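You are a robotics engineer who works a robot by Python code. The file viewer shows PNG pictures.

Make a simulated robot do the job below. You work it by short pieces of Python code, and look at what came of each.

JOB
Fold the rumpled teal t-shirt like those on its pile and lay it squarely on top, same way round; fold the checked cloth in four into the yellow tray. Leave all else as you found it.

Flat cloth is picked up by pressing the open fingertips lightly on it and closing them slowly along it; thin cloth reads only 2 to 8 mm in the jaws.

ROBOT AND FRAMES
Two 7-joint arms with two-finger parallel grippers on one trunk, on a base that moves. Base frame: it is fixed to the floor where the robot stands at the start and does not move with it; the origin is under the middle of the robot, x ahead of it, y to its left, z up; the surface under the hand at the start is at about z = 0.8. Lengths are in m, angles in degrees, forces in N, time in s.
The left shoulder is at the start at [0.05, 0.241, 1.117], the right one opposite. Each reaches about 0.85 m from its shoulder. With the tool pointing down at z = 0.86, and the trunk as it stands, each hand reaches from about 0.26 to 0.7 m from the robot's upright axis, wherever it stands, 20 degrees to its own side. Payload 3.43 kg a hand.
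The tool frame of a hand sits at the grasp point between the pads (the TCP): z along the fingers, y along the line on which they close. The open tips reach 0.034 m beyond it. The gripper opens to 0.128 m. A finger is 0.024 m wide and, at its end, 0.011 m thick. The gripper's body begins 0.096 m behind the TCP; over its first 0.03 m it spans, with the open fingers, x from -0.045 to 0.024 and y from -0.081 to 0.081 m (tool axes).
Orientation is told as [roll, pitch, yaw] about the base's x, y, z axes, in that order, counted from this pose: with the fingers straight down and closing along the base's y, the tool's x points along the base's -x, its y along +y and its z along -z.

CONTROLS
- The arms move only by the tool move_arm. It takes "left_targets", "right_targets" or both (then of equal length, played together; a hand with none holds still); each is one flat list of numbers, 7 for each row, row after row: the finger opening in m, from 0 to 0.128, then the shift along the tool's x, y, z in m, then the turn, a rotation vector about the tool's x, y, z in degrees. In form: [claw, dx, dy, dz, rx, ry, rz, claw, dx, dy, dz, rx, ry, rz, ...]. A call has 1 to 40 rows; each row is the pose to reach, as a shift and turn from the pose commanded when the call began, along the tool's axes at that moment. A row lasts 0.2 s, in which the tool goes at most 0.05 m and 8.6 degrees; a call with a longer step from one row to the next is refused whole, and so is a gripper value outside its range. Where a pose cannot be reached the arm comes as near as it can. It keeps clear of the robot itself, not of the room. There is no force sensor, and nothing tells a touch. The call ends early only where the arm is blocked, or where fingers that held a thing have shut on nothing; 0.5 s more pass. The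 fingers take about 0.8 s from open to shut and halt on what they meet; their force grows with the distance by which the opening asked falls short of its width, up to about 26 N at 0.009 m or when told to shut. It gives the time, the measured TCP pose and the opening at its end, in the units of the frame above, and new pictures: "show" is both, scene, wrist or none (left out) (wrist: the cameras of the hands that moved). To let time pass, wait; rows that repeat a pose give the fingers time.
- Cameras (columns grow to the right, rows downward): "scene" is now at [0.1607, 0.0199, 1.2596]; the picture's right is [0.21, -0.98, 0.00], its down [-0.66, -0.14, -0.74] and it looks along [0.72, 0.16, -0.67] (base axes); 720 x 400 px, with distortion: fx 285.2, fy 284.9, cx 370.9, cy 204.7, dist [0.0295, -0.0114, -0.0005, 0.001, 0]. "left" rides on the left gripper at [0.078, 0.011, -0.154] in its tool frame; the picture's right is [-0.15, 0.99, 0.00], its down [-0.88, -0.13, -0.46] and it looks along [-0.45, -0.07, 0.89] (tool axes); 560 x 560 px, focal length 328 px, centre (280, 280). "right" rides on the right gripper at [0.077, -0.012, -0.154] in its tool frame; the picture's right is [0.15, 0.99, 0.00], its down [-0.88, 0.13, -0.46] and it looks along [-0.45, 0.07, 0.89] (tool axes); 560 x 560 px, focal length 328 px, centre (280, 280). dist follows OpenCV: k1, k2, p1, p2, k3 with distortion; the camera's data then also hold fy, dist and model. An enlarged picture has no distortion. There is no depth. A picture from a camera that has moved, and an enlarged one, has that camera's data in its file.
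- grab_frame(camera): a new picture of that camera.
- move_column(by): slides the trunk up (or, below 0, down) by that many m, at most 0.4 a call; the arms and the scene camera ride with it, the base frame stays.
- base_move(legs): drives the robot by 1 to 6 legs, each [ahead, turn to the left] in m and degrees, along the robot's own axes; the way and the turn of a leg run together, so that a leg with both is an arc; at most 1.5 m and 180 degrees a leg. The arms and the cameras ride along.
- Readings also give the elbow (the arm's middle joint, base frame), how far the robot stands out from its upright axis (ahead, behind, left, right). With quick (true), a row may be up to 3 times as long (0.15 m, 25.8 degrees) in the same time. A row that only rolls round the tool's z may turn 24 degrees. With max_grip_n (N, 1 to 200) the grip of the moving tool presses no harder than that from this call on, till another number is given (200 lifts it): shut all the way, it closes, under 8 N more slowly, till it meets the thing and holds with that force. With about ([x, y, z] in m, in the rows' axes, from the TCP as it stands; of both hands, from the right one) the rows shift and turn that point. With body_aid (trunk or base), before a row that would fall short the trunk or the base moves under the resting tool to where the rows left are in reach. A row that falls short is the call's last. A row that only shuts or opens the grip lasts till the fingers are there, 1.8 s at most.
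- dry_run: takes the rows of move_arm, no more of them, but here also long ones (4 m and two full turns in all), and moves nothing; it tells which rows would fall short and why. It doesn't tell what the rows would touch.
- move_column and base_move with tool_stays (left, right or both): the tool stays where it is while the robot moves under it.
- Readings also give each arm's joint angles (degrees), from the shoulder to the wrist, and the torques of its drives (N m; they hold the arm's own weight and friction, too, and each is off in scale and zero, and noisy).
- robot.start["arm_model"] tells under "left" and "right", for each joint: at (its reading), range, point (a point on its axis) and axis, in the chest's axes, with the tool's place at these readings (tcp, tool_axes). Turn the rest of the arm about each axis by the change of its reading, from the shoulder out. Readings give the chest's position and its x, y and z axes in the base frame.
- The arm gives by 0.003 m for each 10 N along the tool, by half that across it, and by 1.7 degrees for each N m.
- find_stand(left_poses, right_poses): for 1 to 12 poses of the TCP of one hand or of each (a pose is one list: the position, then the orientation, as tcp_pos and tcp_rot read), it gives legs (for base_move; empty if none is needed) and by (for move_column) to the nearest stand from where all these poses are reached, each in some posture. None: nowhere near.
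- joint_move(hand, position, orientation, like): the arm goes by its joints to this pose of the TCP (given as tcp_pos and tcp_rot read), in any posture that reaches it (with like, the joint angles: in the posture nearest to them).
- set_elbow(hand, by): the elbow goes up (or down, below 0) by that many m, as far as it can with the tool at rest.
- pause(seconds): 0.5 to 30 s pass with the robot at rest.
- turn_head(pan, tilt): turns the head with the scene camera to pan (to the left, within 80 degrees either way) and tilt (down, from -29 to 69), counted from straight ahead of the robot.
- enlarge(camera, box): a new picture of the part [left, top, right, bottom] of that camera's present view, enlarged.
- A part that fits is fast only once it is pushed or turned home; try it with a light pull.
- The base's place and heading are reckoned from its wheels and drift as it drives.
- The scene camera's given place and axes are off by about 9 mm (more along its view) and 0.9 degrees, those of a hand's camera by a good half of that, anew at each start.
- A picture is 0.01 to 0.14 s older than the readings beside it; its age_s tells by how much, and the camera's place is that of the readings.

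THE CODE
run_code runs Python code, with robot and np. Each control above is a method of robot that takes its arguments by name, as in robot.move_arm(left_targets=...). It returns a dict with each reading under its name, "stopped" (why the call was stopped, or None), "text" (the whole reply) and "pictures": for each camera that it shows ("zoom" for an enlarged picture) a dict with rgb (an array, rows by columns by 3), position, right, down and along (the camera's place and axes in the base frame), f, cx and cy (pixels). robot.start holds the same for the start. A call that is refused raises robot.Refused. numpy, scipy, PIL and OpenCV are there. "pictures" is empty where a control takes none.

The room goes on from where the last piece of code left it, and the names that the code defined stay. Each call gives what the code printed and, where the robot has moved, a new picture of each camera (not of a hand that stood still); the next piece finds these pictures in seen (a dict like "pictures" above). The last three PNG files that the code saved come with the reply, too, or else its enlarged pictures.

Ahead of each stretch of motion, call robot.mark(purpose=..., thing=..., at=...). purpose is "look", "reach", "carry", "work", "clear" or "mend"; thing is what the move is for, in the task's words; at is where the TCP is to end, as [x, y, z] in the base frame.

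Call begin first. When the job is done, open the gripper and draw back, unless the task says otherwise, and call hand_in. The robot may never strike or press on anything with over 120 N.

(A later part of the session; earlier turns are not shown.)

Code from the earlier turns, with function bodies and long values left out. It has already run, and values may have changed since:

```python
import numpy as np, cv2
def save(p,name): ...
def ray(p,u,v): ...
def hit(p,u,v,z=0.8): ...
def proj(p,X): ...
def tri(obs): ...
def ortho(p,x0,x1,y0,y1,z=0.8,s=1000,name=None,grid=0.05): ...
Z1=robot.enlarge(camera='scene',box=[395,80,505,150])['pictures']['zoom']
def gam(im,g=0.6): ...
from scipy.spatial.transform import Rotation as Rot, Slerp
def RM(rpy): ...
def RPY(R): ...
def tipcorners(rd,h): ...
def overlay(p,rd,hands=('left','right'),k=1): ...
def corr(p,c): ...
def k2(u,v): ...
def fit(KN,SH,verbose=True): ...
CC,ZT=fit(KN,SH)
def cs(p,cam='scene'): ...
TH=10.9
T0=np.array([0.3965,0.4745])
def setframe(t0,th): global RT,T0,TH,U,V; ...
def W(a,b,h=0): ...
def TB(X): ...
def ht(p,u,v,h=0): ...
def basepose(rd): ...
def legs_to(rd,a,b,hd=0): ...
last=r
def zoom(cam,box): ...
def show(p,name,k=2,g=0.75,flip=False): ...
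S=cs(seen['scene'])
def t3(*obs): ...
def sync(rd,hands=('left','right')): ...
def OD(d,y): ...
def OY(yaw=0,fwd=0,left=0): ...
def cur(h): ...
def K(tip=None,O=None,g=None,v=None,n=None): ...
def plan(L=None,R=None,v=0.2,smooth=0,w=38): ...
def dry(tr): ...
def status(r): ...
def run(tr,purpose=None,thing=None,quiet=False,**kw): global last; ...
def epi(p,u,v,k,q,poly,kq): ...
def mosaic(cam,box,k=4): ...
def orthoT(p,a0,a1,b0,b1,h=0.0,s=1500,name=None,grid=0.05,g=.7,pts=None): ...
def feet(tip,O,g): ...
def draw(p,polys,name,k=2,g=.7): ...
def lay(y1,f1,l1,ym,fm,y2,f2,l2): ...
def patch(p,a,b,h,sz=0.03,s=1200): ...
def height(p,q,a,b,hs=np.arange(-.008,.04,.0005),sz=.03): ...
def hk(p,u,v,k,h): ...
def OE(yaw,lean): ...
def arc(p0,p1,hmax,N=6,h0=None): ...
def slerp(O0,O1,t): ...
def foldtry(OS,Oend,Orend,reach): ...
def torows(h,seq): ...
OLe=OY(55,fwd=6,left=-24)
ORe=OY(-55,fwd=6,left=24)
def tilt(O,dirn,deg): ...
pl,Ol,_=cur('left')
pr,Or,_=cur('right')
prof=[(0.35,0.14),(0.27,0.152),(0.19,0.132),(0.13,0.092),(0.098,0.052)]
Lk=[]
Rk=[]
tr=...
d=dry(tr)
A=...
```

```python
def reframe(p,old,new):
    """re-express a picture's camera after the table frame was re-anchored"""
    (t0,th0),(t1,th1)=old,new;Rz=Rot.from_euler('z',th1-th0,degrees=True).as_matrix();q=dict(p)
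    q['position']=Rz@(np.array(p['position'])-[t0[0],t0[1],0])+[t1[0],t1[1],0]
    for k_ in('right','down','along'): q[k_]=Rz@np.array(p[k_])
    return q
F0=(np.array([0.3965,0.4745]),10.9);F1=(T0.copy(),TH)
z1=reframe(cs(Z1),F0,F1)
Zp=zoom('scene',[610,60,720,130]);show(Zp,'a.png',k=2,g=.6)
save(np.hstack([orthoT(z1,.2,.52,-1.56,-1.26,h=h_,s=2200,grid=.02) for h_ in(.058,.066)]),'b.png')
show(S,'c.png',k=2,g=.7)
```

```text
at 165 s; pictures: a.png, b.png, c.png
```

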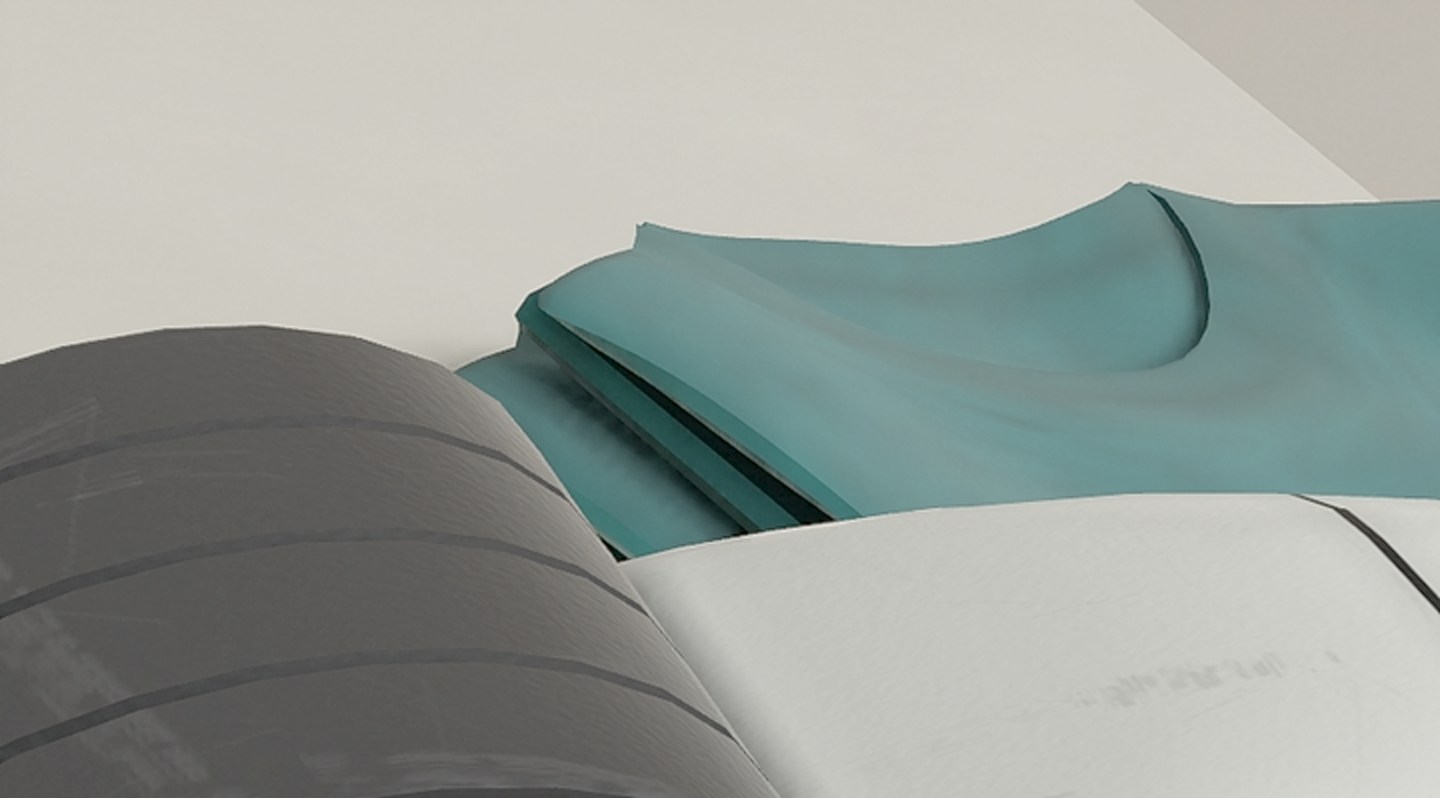

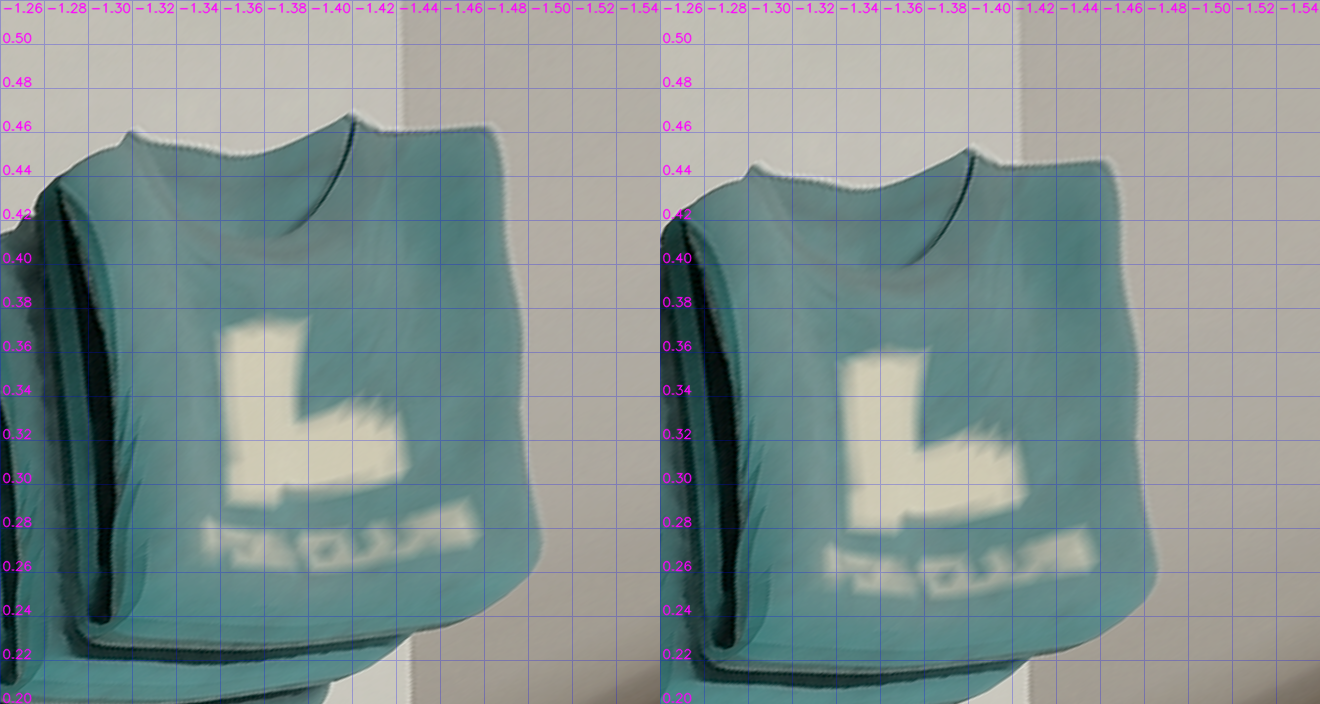

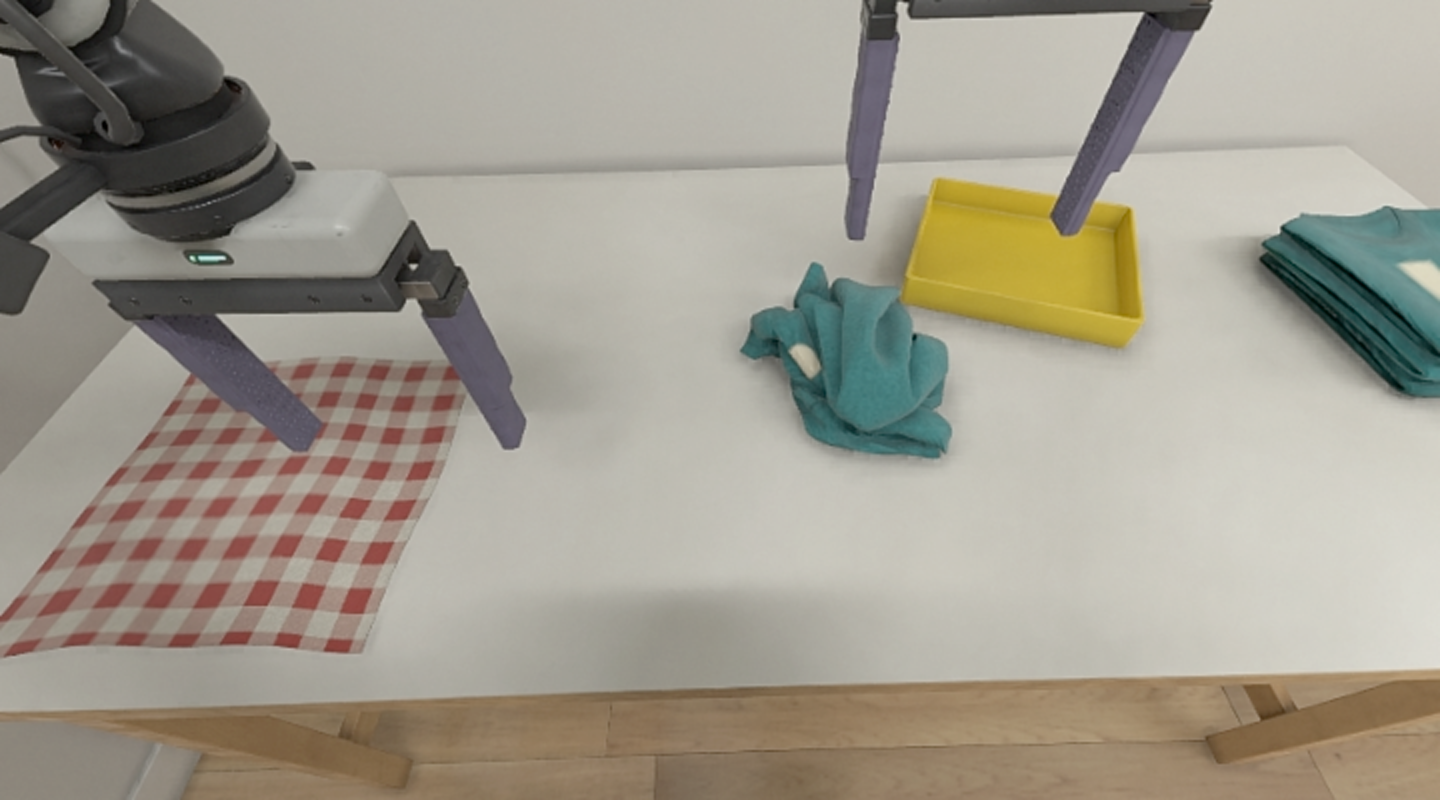

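```python
def z1uv(u,v): return (120+(u-1)/3,100+(v-1)/3)
for nm,uv,uv2 in[('neckL',(120,214),(640,224)),('neckR',(383,114),(1130,183)),('hemL',(84,280),(517,317))]:
    print(nm,t3((z1,*z1uv(*uv),1),(Zp,*uv2,2)))
print('print corner',t3((z1,*z1uv(530,273),1),(S,1400,265,2)))
for h_ in(.05,.055,.06): print(h_,[hk(z1,*z1uv(*uv),1,h_)[:2] for uv in[(870,497),(1313,290),(570,65),(100,250)]])
```

```text
neckL (array([ 0.5271, -1.3878,  0.0235]), np.float64(0.0019))
neckR (array([ 0.5501, -1.5144,  0.0152]), np.float64(0.0016))
hemL (array([ 0.4846, -1.3314,  0.0318]), np.float64(0.0017))
print corner (array([ 0.4057, -1.4065,  0.0378]), np.float64(0.0004))
0.05 [array([ 0.2501, -1.3328]), array([ 0.2594, -1.5075]), array([ 0.4765, -1.5011]), array([ 0.4614, -1.314 ])]
0.055 [array([ 0.2431, -1.3225]), array([ 0.2523, -1.4951]), array([ 0.4669, -1.4888]), array([ 0.4519, -1.3039])]
0.06 [array([ 0.2361, -1.3122]), array([ 0.2453, -1.4827]), array([ 0.4572, -1.4764]), array([ 0.4425, -1.2938])]
at 165 s; pictures: none, as the robot has not moved
```

```python
tr=plan(L=[K([0.082,-0.627,0.085],OY(55,fwd=0,left=-24)),K([0.052,-0.629,0.078],OY(55,fwd=-4,left=-24)),K([0.042,-0.63,0.036],OY(55,fwd=-4,left=-24))],R=[K([0.091,-0.769,0.085],OY(-55,fwd=0,left=24)),K([0.061,-0.771,0.078],OY(-55,fwd=-4,left=24)),K([0.051,-0.772,0.036],OY(-55,fwd=-4,left=24))],v=0.08,smooth=1)
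d=dry(tr)
if 'every row' in d['text']:
    r=run(tr,'work','rumpled teal t-shirt (hem to collar)')
    A=mosaic('scene',[270,140,470,330],k=5);show(A,'a.png',k=1,g=.7)
    orthoT(A,-.02,.34,-.85,-.50,h=.02,s=2200,name='b.png')
```

```text
rows 9 | every row is in reach
left tip [ 0.0417 -0.6305  0.036 ] err [-0.4 -0.4 -0.1] open 0.0038 q [66.0, 49.5, -73.5, 136.7, -96.4, 75.9, -40.0] tq [9.49, 1.04, 5.35, 2.5, 0.11, -0.31, 0.18]
right tip [ 0.0508 -0.7718  0.036 ] err [-0.2  0.2  0. ] open 0.0027 q [86.1, 54.0, -94.1, 134.0, -87.5, 63.9, -48.5] tq [8.62, -0.47, 4.84, 1.96, 0.27, -0.22, 0.08]
at 173 s; pictures: scene, right, left, a.png, b.png
```

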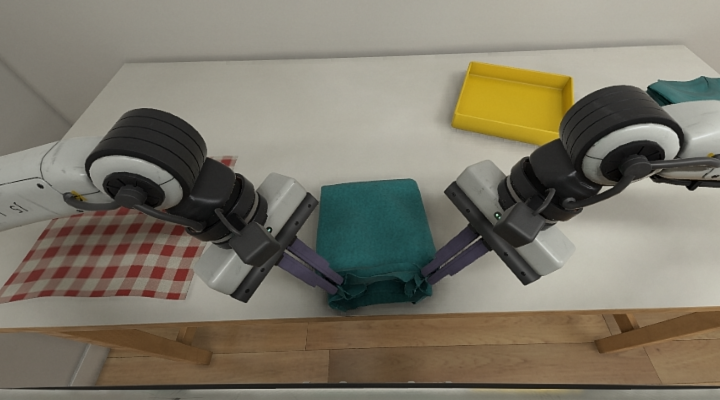

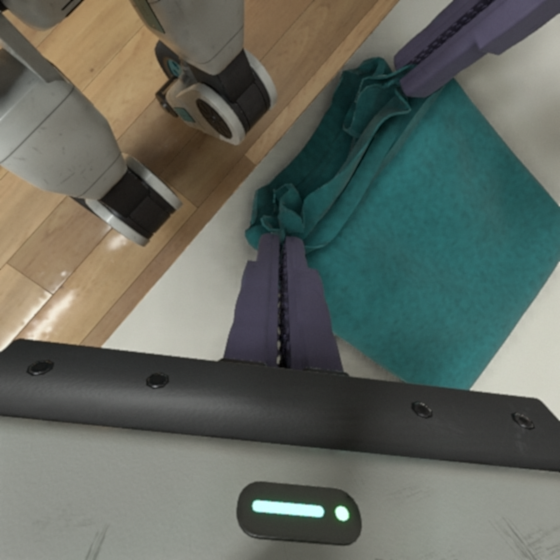

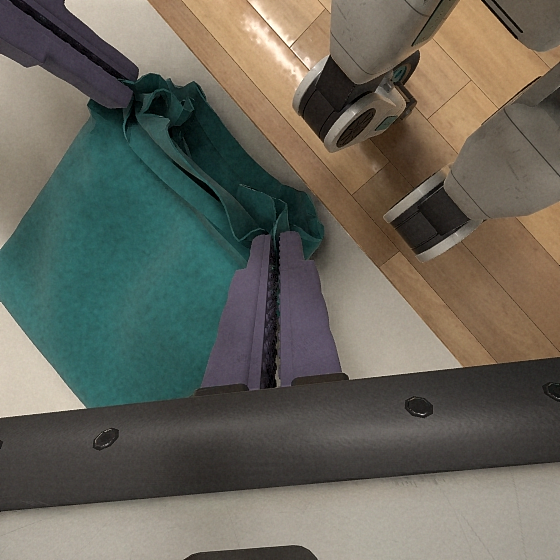

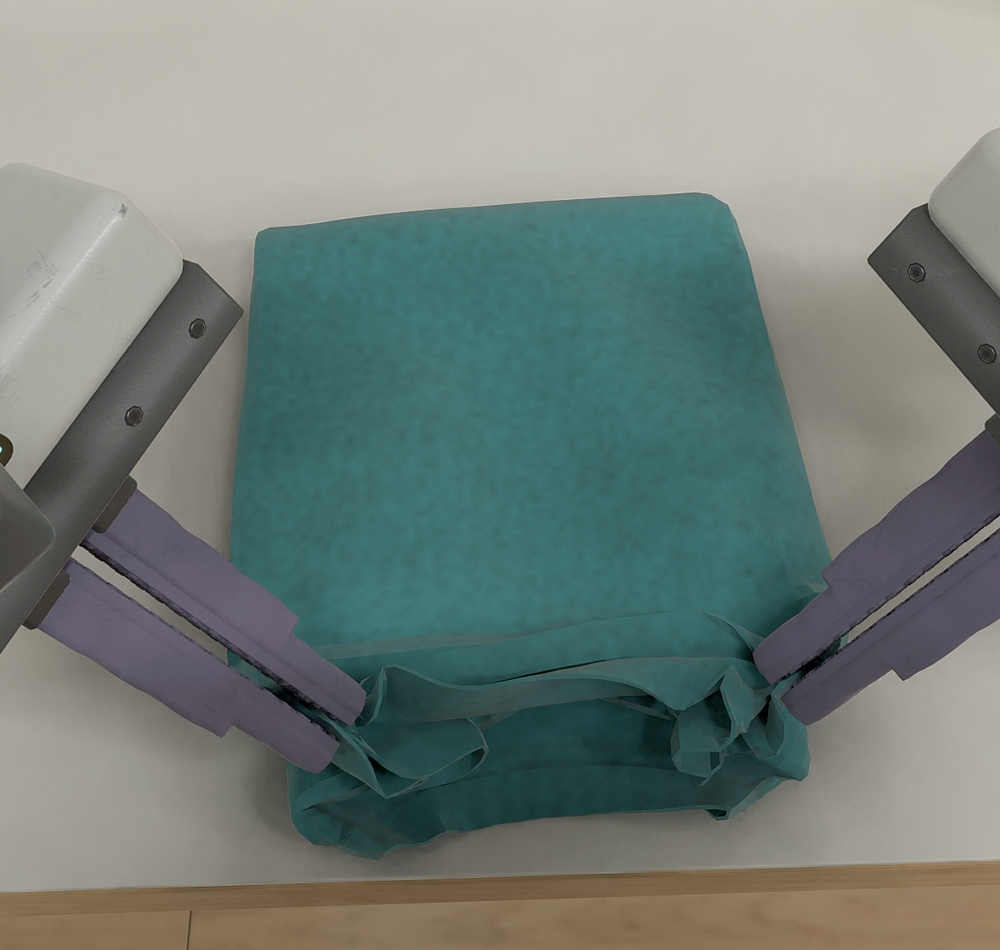

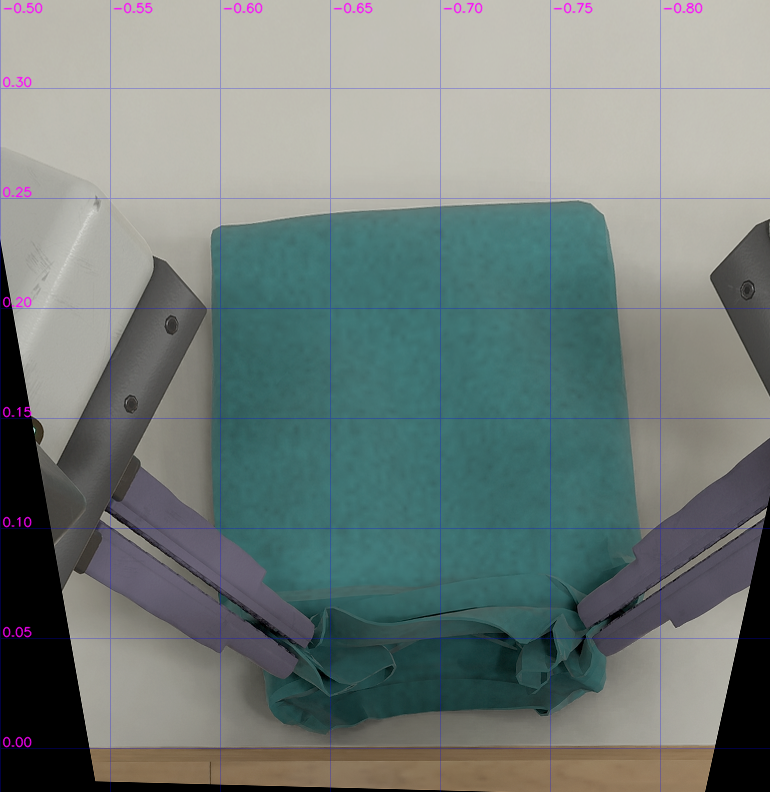

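```python
pl,Ol,_=cur('left');pr,Or,_=cur('right')
tr=plan(L=[K(g=0.018,n=2),K(pl+[-.006,.002,0],g=0.02),K(pl+[-.03,.012,.003],OY(55,fwd=-8,left=-24),g=0.022,v=0.07),K([0.03,-0.595,0.095],OY(62,fwd=-8,left=-22),g=0.03)],
        R=[K(g=0.018,n=2),K(pr+[-.006,-.002,0],g=0.02),K(pr+[-.03,-.012,.003],OY(-55,fwd=-8,left=24),g=0.022),K([0.04,-0.805,0.095],OY(-62,fwd=-8,left=22),g=0.03)],v=0.14,smooth=1)
d=dry(tr)
if 'every row' in d['text']:
    r=run(tr,'clear','rumpled teal t-shirt')
    A=mosaic('scene',[270,140,470,330],k=5);show(A,'a.png',k=1,g=.7)
    orthoT(A,-.02,.34,-.85,-.50,h=.02,s=2200,name='b.png')
```

```text
rows 8 | every row is in reach
left tip [ 0.0302 -0.5954  0.0951] err [ 0.1 -0.5  0.1] open 0.03 q [73.0, 54.0, -66.0, 137.0, -78.9, 83.3, -35.0] tq [8.32, 0.09, 4.93, 0.85, 0.09, -0.43, 0.1]
right tip [ 0.0398 -0.805   0.0961] err [-0.3 -0.1  1.1] open 0.0302 q [93.8, 59.3, -88.6, 133.5, -71.1, 73.3, -46.7] tq [7.91, -1.91, 4.59, 0.58, 0.2, -0.37, 0.02]
at 183 s; pictures: scene, right, left, a.png, b.png
```

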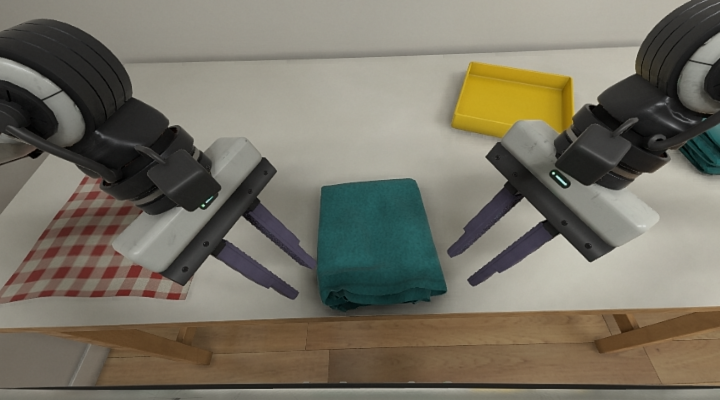

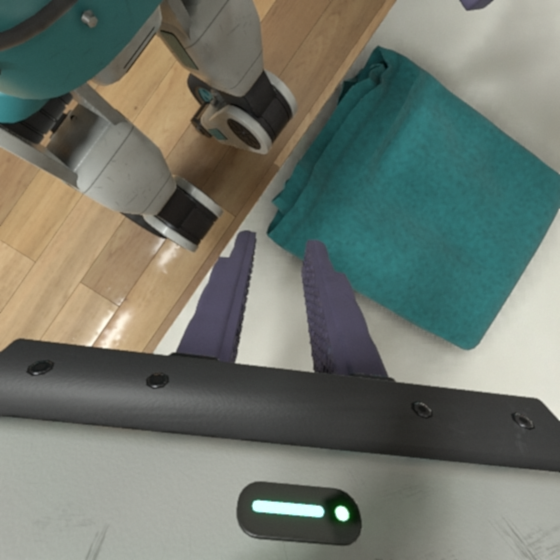

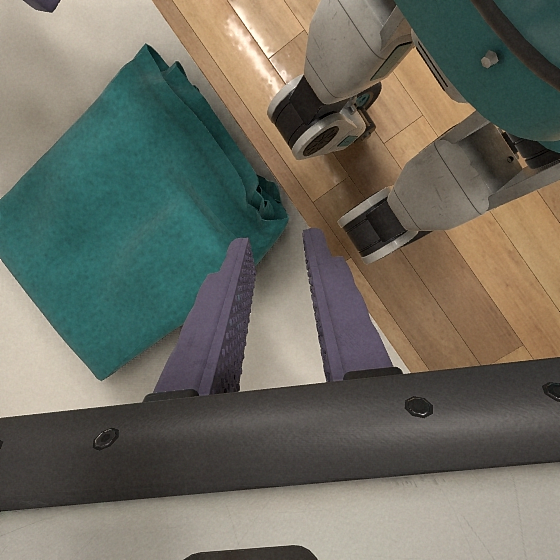

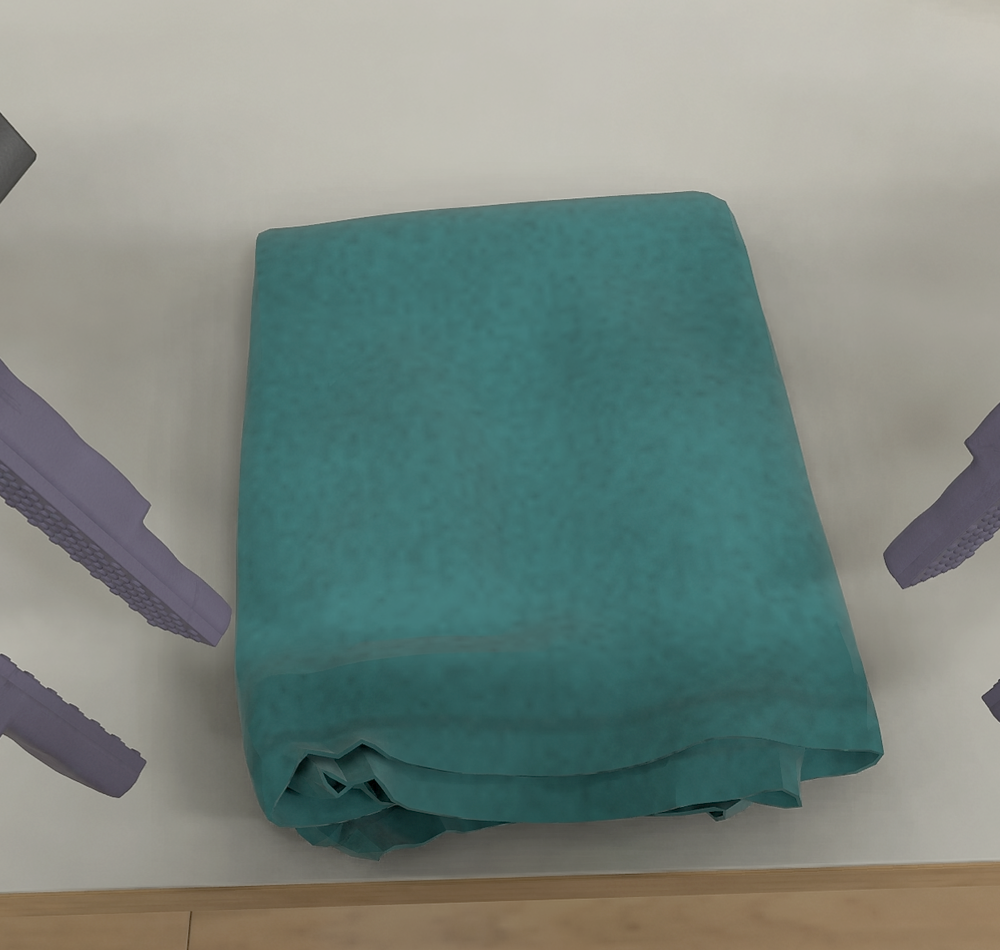

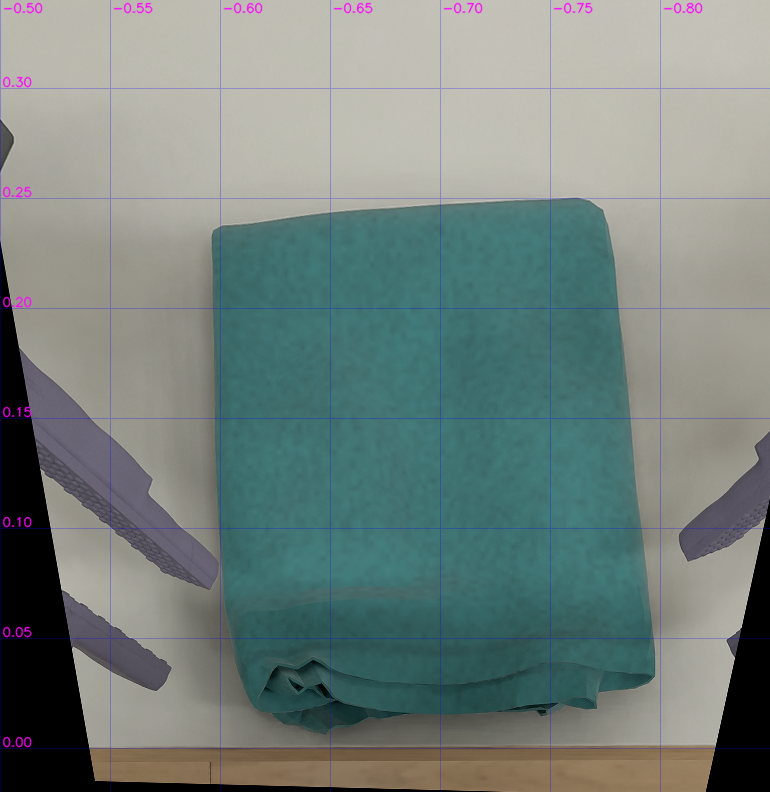

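```python
C=zoom('left',[0,30,360,390]);B=zoom('right',[240,30,560,360])
for ab in[(0.21,-0.63),(0.21,-0.68),(0.215,-0.74),(0.15,-0.63),(0.15,-0.69),(0.15,-0.75),(0.08,-0.63),(0.08,-0.7),(0.08,-0.76)]: print(ab,height(A,C,*ab,hs=np.arange(0,.05,.0005)),height(A,B,*ab,hs=np.arange(0,.05,.0005)))
SLf=cs(seen['left'],'left');SRf=cs(seen['right'],'right')
print('corner L',t3((A,258,232,1),(SLf,100,380,1)),'corner R',t3((A,715,196,1),(SRf,470,349,1)))
print('robot',TB([*basepose(last)[:2],0]))
print('knees',t3((SLf,300,118,1),(SRf,185,215,1)),t3((SLf,375,225,1),(SRf,250,110,1)))
for z_ in(.05,.1): print('wheel',TB(hit(SLf,365,105,z_)),TB(hit(SRf,205,95,z_)))
print('table leg foot',ht(S,610,380,-ZT),ht(S,200,392,-ZT))
show(SLf,'a.png',k=2,g=.7);show(SRf,'b.png',k=2,g=.7)
```

```text
(0.21, -0.63) (0.043, 0.91) (0.0315, 0.86)
(0.21, -0.68) (0.033, 0.82) (0.048, 0.92)
(0.215, -0.74) (0.0275, 0.29) (0.031, 0.92)
(0.15, -0.63) (0.0305, 0.83) (0.0305, 0.9)
(0.15, -0.69) (0.023, 0.77) (0.023, 0.9)
(0.15, -0.75) (0.0355, 0.64) (0.036, 0.83)
(0.08, -0.63) (0.0325, 0.82) (0.0315, 0.92)
(0.08, -0.7) (0.0225, 0.62) (0.0235, 0.72)
(0.08, -0.76) (0.0325, 0.75) (0.0355, 0.75)
corner L (array([ 0.2253, -0.5996,  0.0328]), np.float64(0.0003)) corner R (array([ 0.2449, -0.7701,  0.0214]), np.float64(0.0008))
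robot [-0.2454 -0.6861 -0.7979]
knees (array([-0.1107, -0.8163, -0.367 ]), np.float64(0.0035)) (array([-0.1228, -0.5651, -0.3939]), np.float64(0.0094))
wheel [-0.3503 -0.8647 -0.7479] [-0.3433 -0.4824 -0.7479]
wheel [-0.3328 -0.851  -0.6979] [-0.3259 -0.4985 -0.6979]
table leg foot [ 0.0399 -1.5467 -0.7979] [ 0.0359 -0.0457 -0.7979]
at 183 s; pictures: a.png, b.png
```

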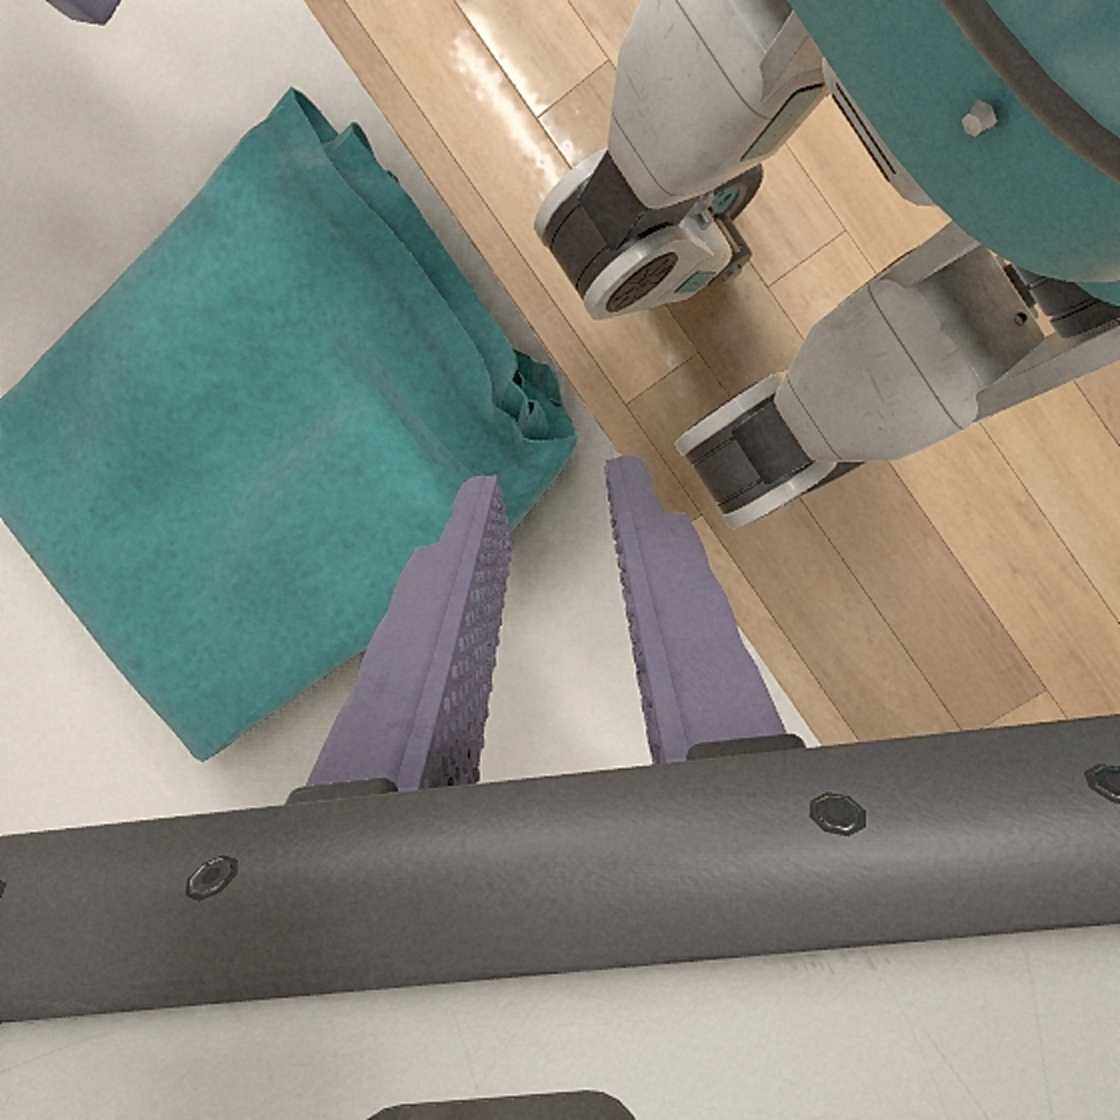

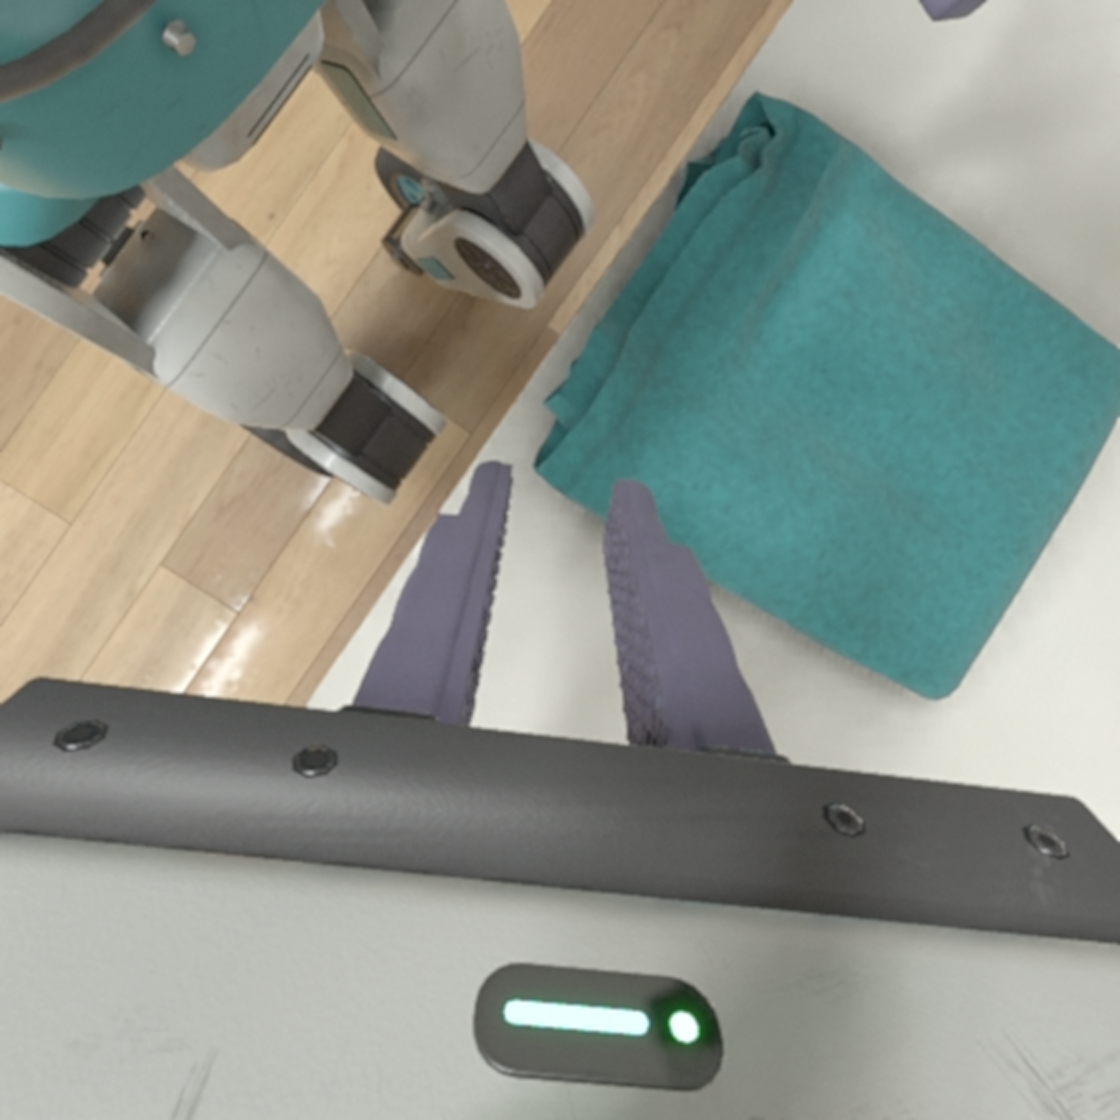

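```python
gl=np.array([0.220,-0.626,0]);gr=np.array([0.231,-0.745,0])
Rz=lambda d: Rot.from_euler('z',d,degrees=True).as_matrix()
OL=Rz(5)@OY(90,fwd=-8,left=-18);OR_=Rz(5)@OY(-90,fwd=-8,left=18)
tr=plan(L=[K([0.14,-0.605,0.09],OY(80,fwd=-8,left=-20),0.04),K(gl-OL[:,2]*0.06+[0,0,.005],OL,0.04)],R=[K([0.15,-0.775,0.09],OY(-75,fwd=-8,left=20),0.04),K(gr-OR_[:,2]*0.06+[0,0,.005],OR_,0.04)],v=0.16,smooth=2)
dry(plan(L=[K(gl+[0,0,.009],OL)],R=[K(gr+[0,0,.009],OR_)]))
r=run(tr,'reach','folded teal t-shirt')
C=zoom('left',[150,60,410,350]);B=zoom('right',[150,60,410,350])
save(np.hstack([draw(C,feet(gl+[0,0,.01],OL,.04)+feet(gl+[0,0,.01]-OL[:,2]*.018,OL,.04),None,k=1.4),draw(B,feet(gr+[0,0,.01],OR_,.04)+feet(gr+[0,0,.01]-OR_[:,2]*.018,OR_,.04),None,k=1.4)]),'a.png')
```

```text
rows 6 | every row is in reach
left tip [ 0.2266 -0.6073  0.061 ] err [-0.1 -0.5 -0.5] open 0.0401 q [77.3, 35.2, -72.9, 92.3, -84.6, 88.0, -28.0] tq [14.9, 0.03, 6.88, 2.52, 0.19, -0.37, 0.16]
right tip [ 0.2408 -0.7629  0.0613] err [ 0.1 -0.2 -0.2] open 0.0401 q [91.7, 27.9, -93.4, 79.8, -69.3, 80.9, -46.5] tq [15.05, -0.68, 6.13, 0.87, 0.28, -0.16, 0.1]
at 185 s; pictures: scene, right, left, a.png
```

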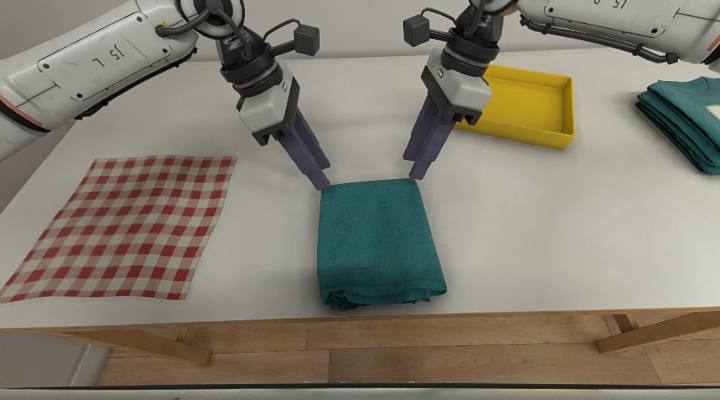

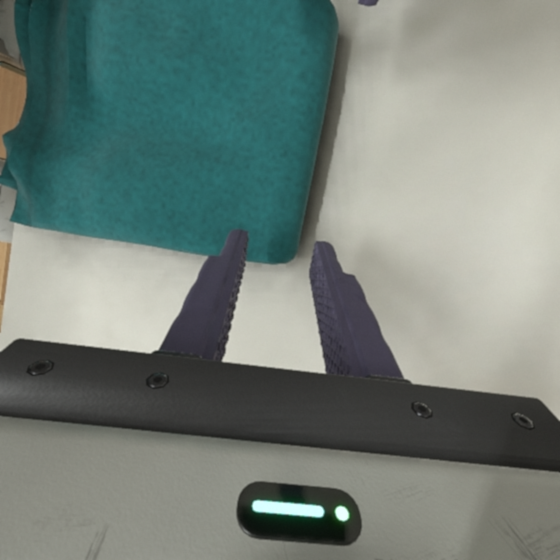

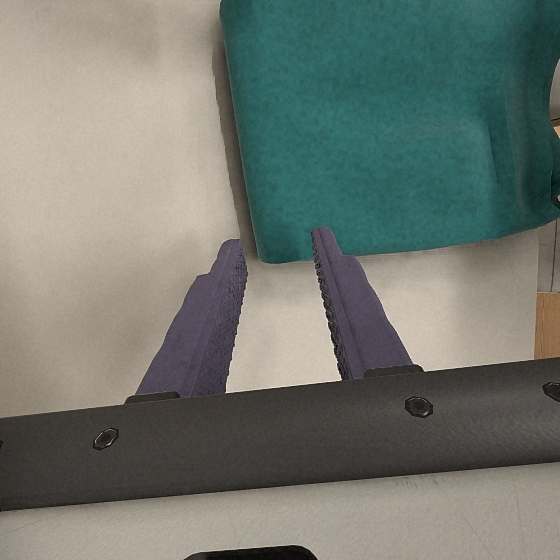

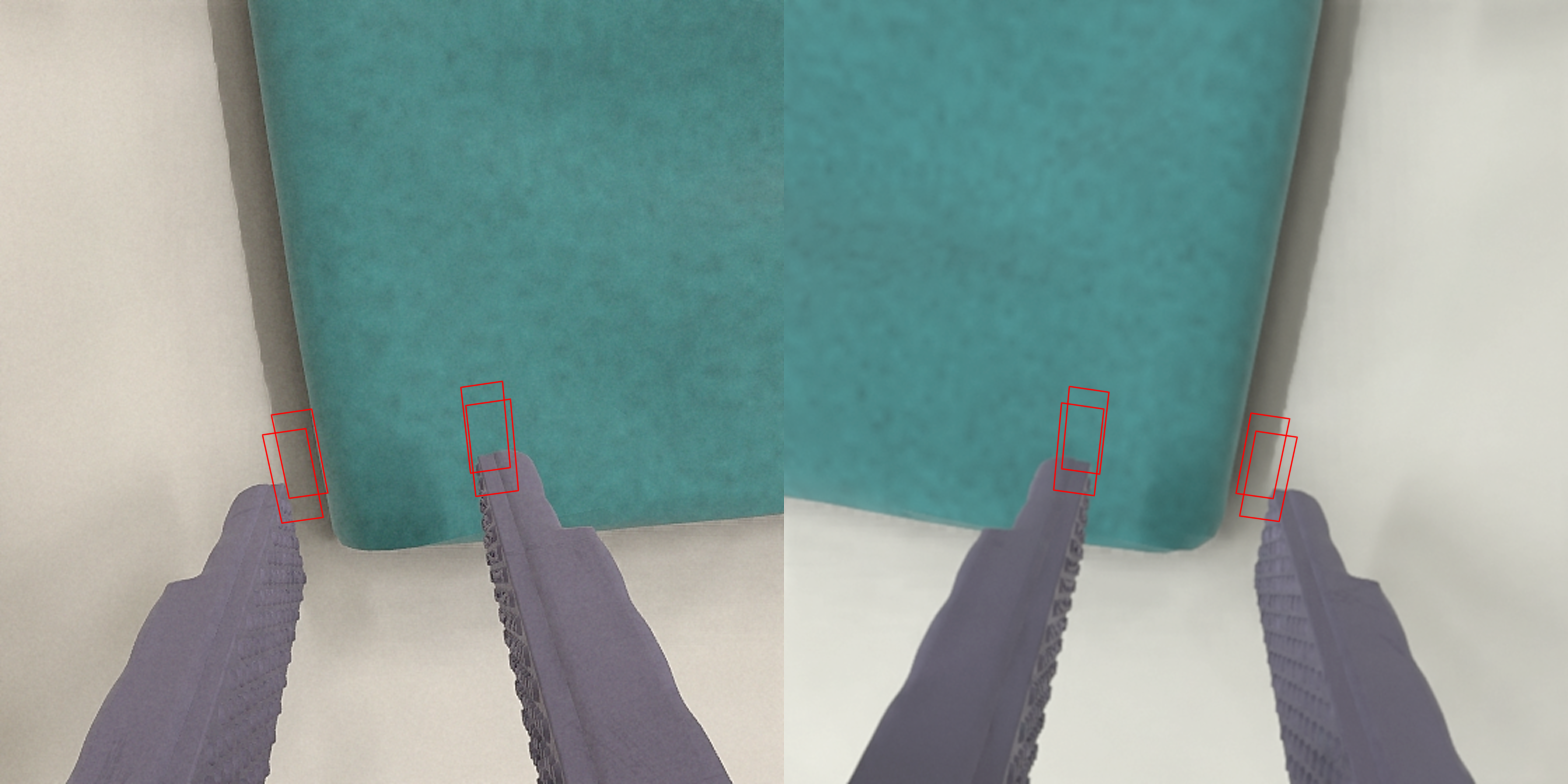

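```python
gl=gl+[.003,0,0];gr=gr+[.003,0,0]
r=run(plan(L=[K(gl-OL[:,2]*0.012+[0,0,.011],v=0.1),K(gl+[0,0,.009],v=0.05)],R=[K(gr-OR_[:,2]*0.012+[0,0,.011]),K(gr+[0,0,.009])]),'reach','folded teal t-shirt')
r=run(plan(L=[K(g=0.0,n=5)],R=[K(g=0.0)]))
C=zoom('left',[150,60,410,350]);B=zoom('right',[150,60,410,350])
save(np.hstack([draw(C,[],None,k=1.4),draw(B,[],None,k=1.4)]),'a.png')
```

```text
left tip [ 0.2229 -0.6262  0.0107] err [-0.2 -0.2  1.7] open 0.0401 q [72.7, 32.9, -75.6, 91.5, -89.1, 82.7, -28.0] tq [12.85, -0.83, 5.62, 2.18, 0.11, -0.27, 0.09]
right tip [ 0.2339 -0.7451  0.0105] err [-0.  -0.1  1.5] open 0.0401 q [86.9, 25.9, -95.3, 80.1, -73.0, 75.4, -45.6] tq [13.75, -1.44, 5.7, 0.89, 0.39, -0.04, 0.09]
left tip [ 0.2227 -0.6269  0.0121] err [-0.3 -0.7  3. ] open 0.0073 q [72.6, 33.0, -75.3, 91.2, -88.7, 82.7, -28.3] tq [11.61, 0.71, 4.72, 2.07, -0.18, 0.08, 0.12]
right tip [ 0.2334 -0.7446  0.0132] err [-0.7  0.3  4.2] open 0.0076 q [87.1, 26.0, -95.3, 80.6, -73.1, 75.3, -44.8] tq [11.65, -0.49, 3.79, 1.29, -0.26, 0.1, 0.06]
at 191 s; pictures: scene, right, left, a.png
```

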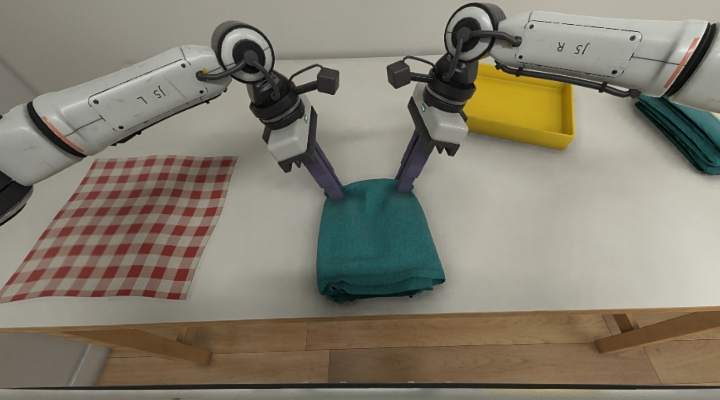

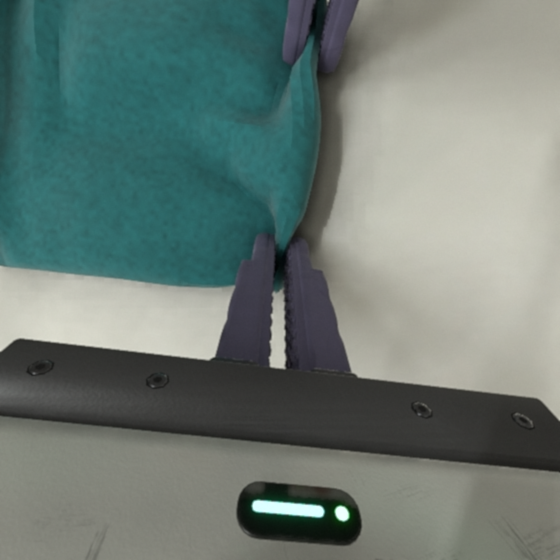

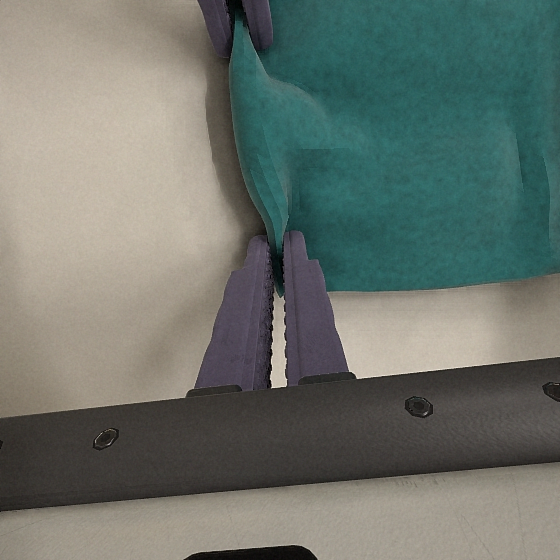

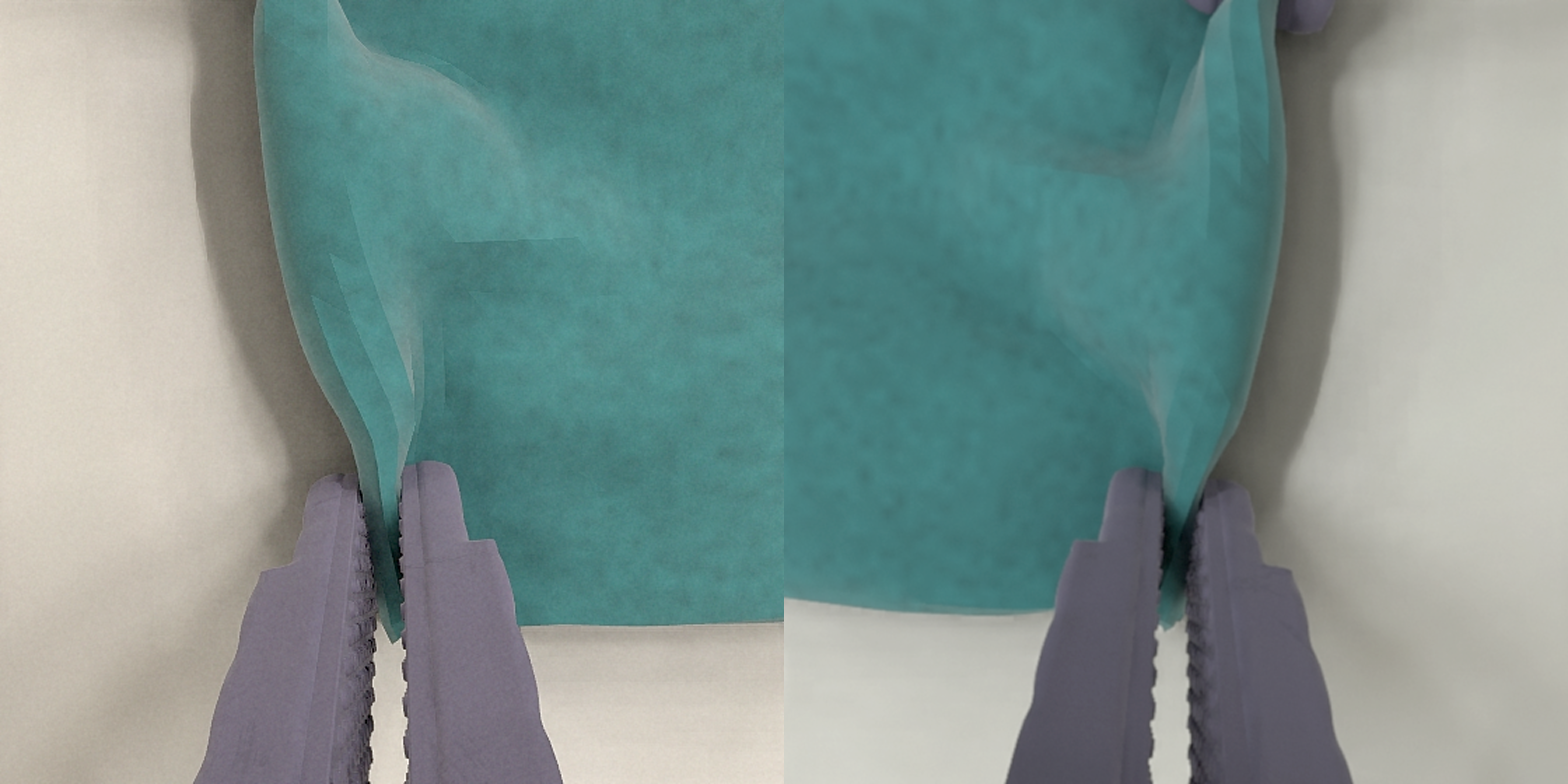

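```python
OLh=OY(90,fwd=15,left=-18);ORh=OY(-90,fwd=15,left=18)
tr=plan(L=[K([0.215,-0.627,0.08],Rz(4)@OY(90,fwd=-8,left=-18)),K([0.17,-0.628,0.20],Rz(2)@OY(90,fwd=0,left=-18)),K([0.18,-0.627,0.335],OLh)],
        R=[K([0.224,-0.746,0.08],Rz(4)@OY(-90,fwd=-8,left=18)),K([0.174,-0.747,0.20],Rz(2)@OY(-90,fwd=0,left=18)),K([0.18,-0.746,0.335],ORh)],v=0.13,smooth=2)
d=dry(tr)
if 'every row' in d['text']:
    r=run(tr,'carry','folded teal t-shirt')
    A=mosaic('scene',[250,0,480,260],k=4);show(A,'a.png',k=1,g=.7)
```

```text
rows 15 | every row is in reach
left tip [ 0.1799 -0.627   0.3351] err [-0.1  0.   0.1] open 0.0071 q [110.5, 33.3, -63.4, 102.8, -73.7, 100.5, -11.4] tq [12.11, -0.6, 5.55, -1.28, -0.24, -0.53, 0.04]
right tip [ 0.1803 -0.7469  0.3355] err [ 0.4 -0.9  0.5] open 0.0071 q [123.5, 34.3, -81.0, 100.5, -64.6, 88.7, -17.9] tq [10.19, -1.64, 5.58, -2.77, -0.14, -0.37, 0.05]
at 199 s; pictures: scene, right, left, a.png
```

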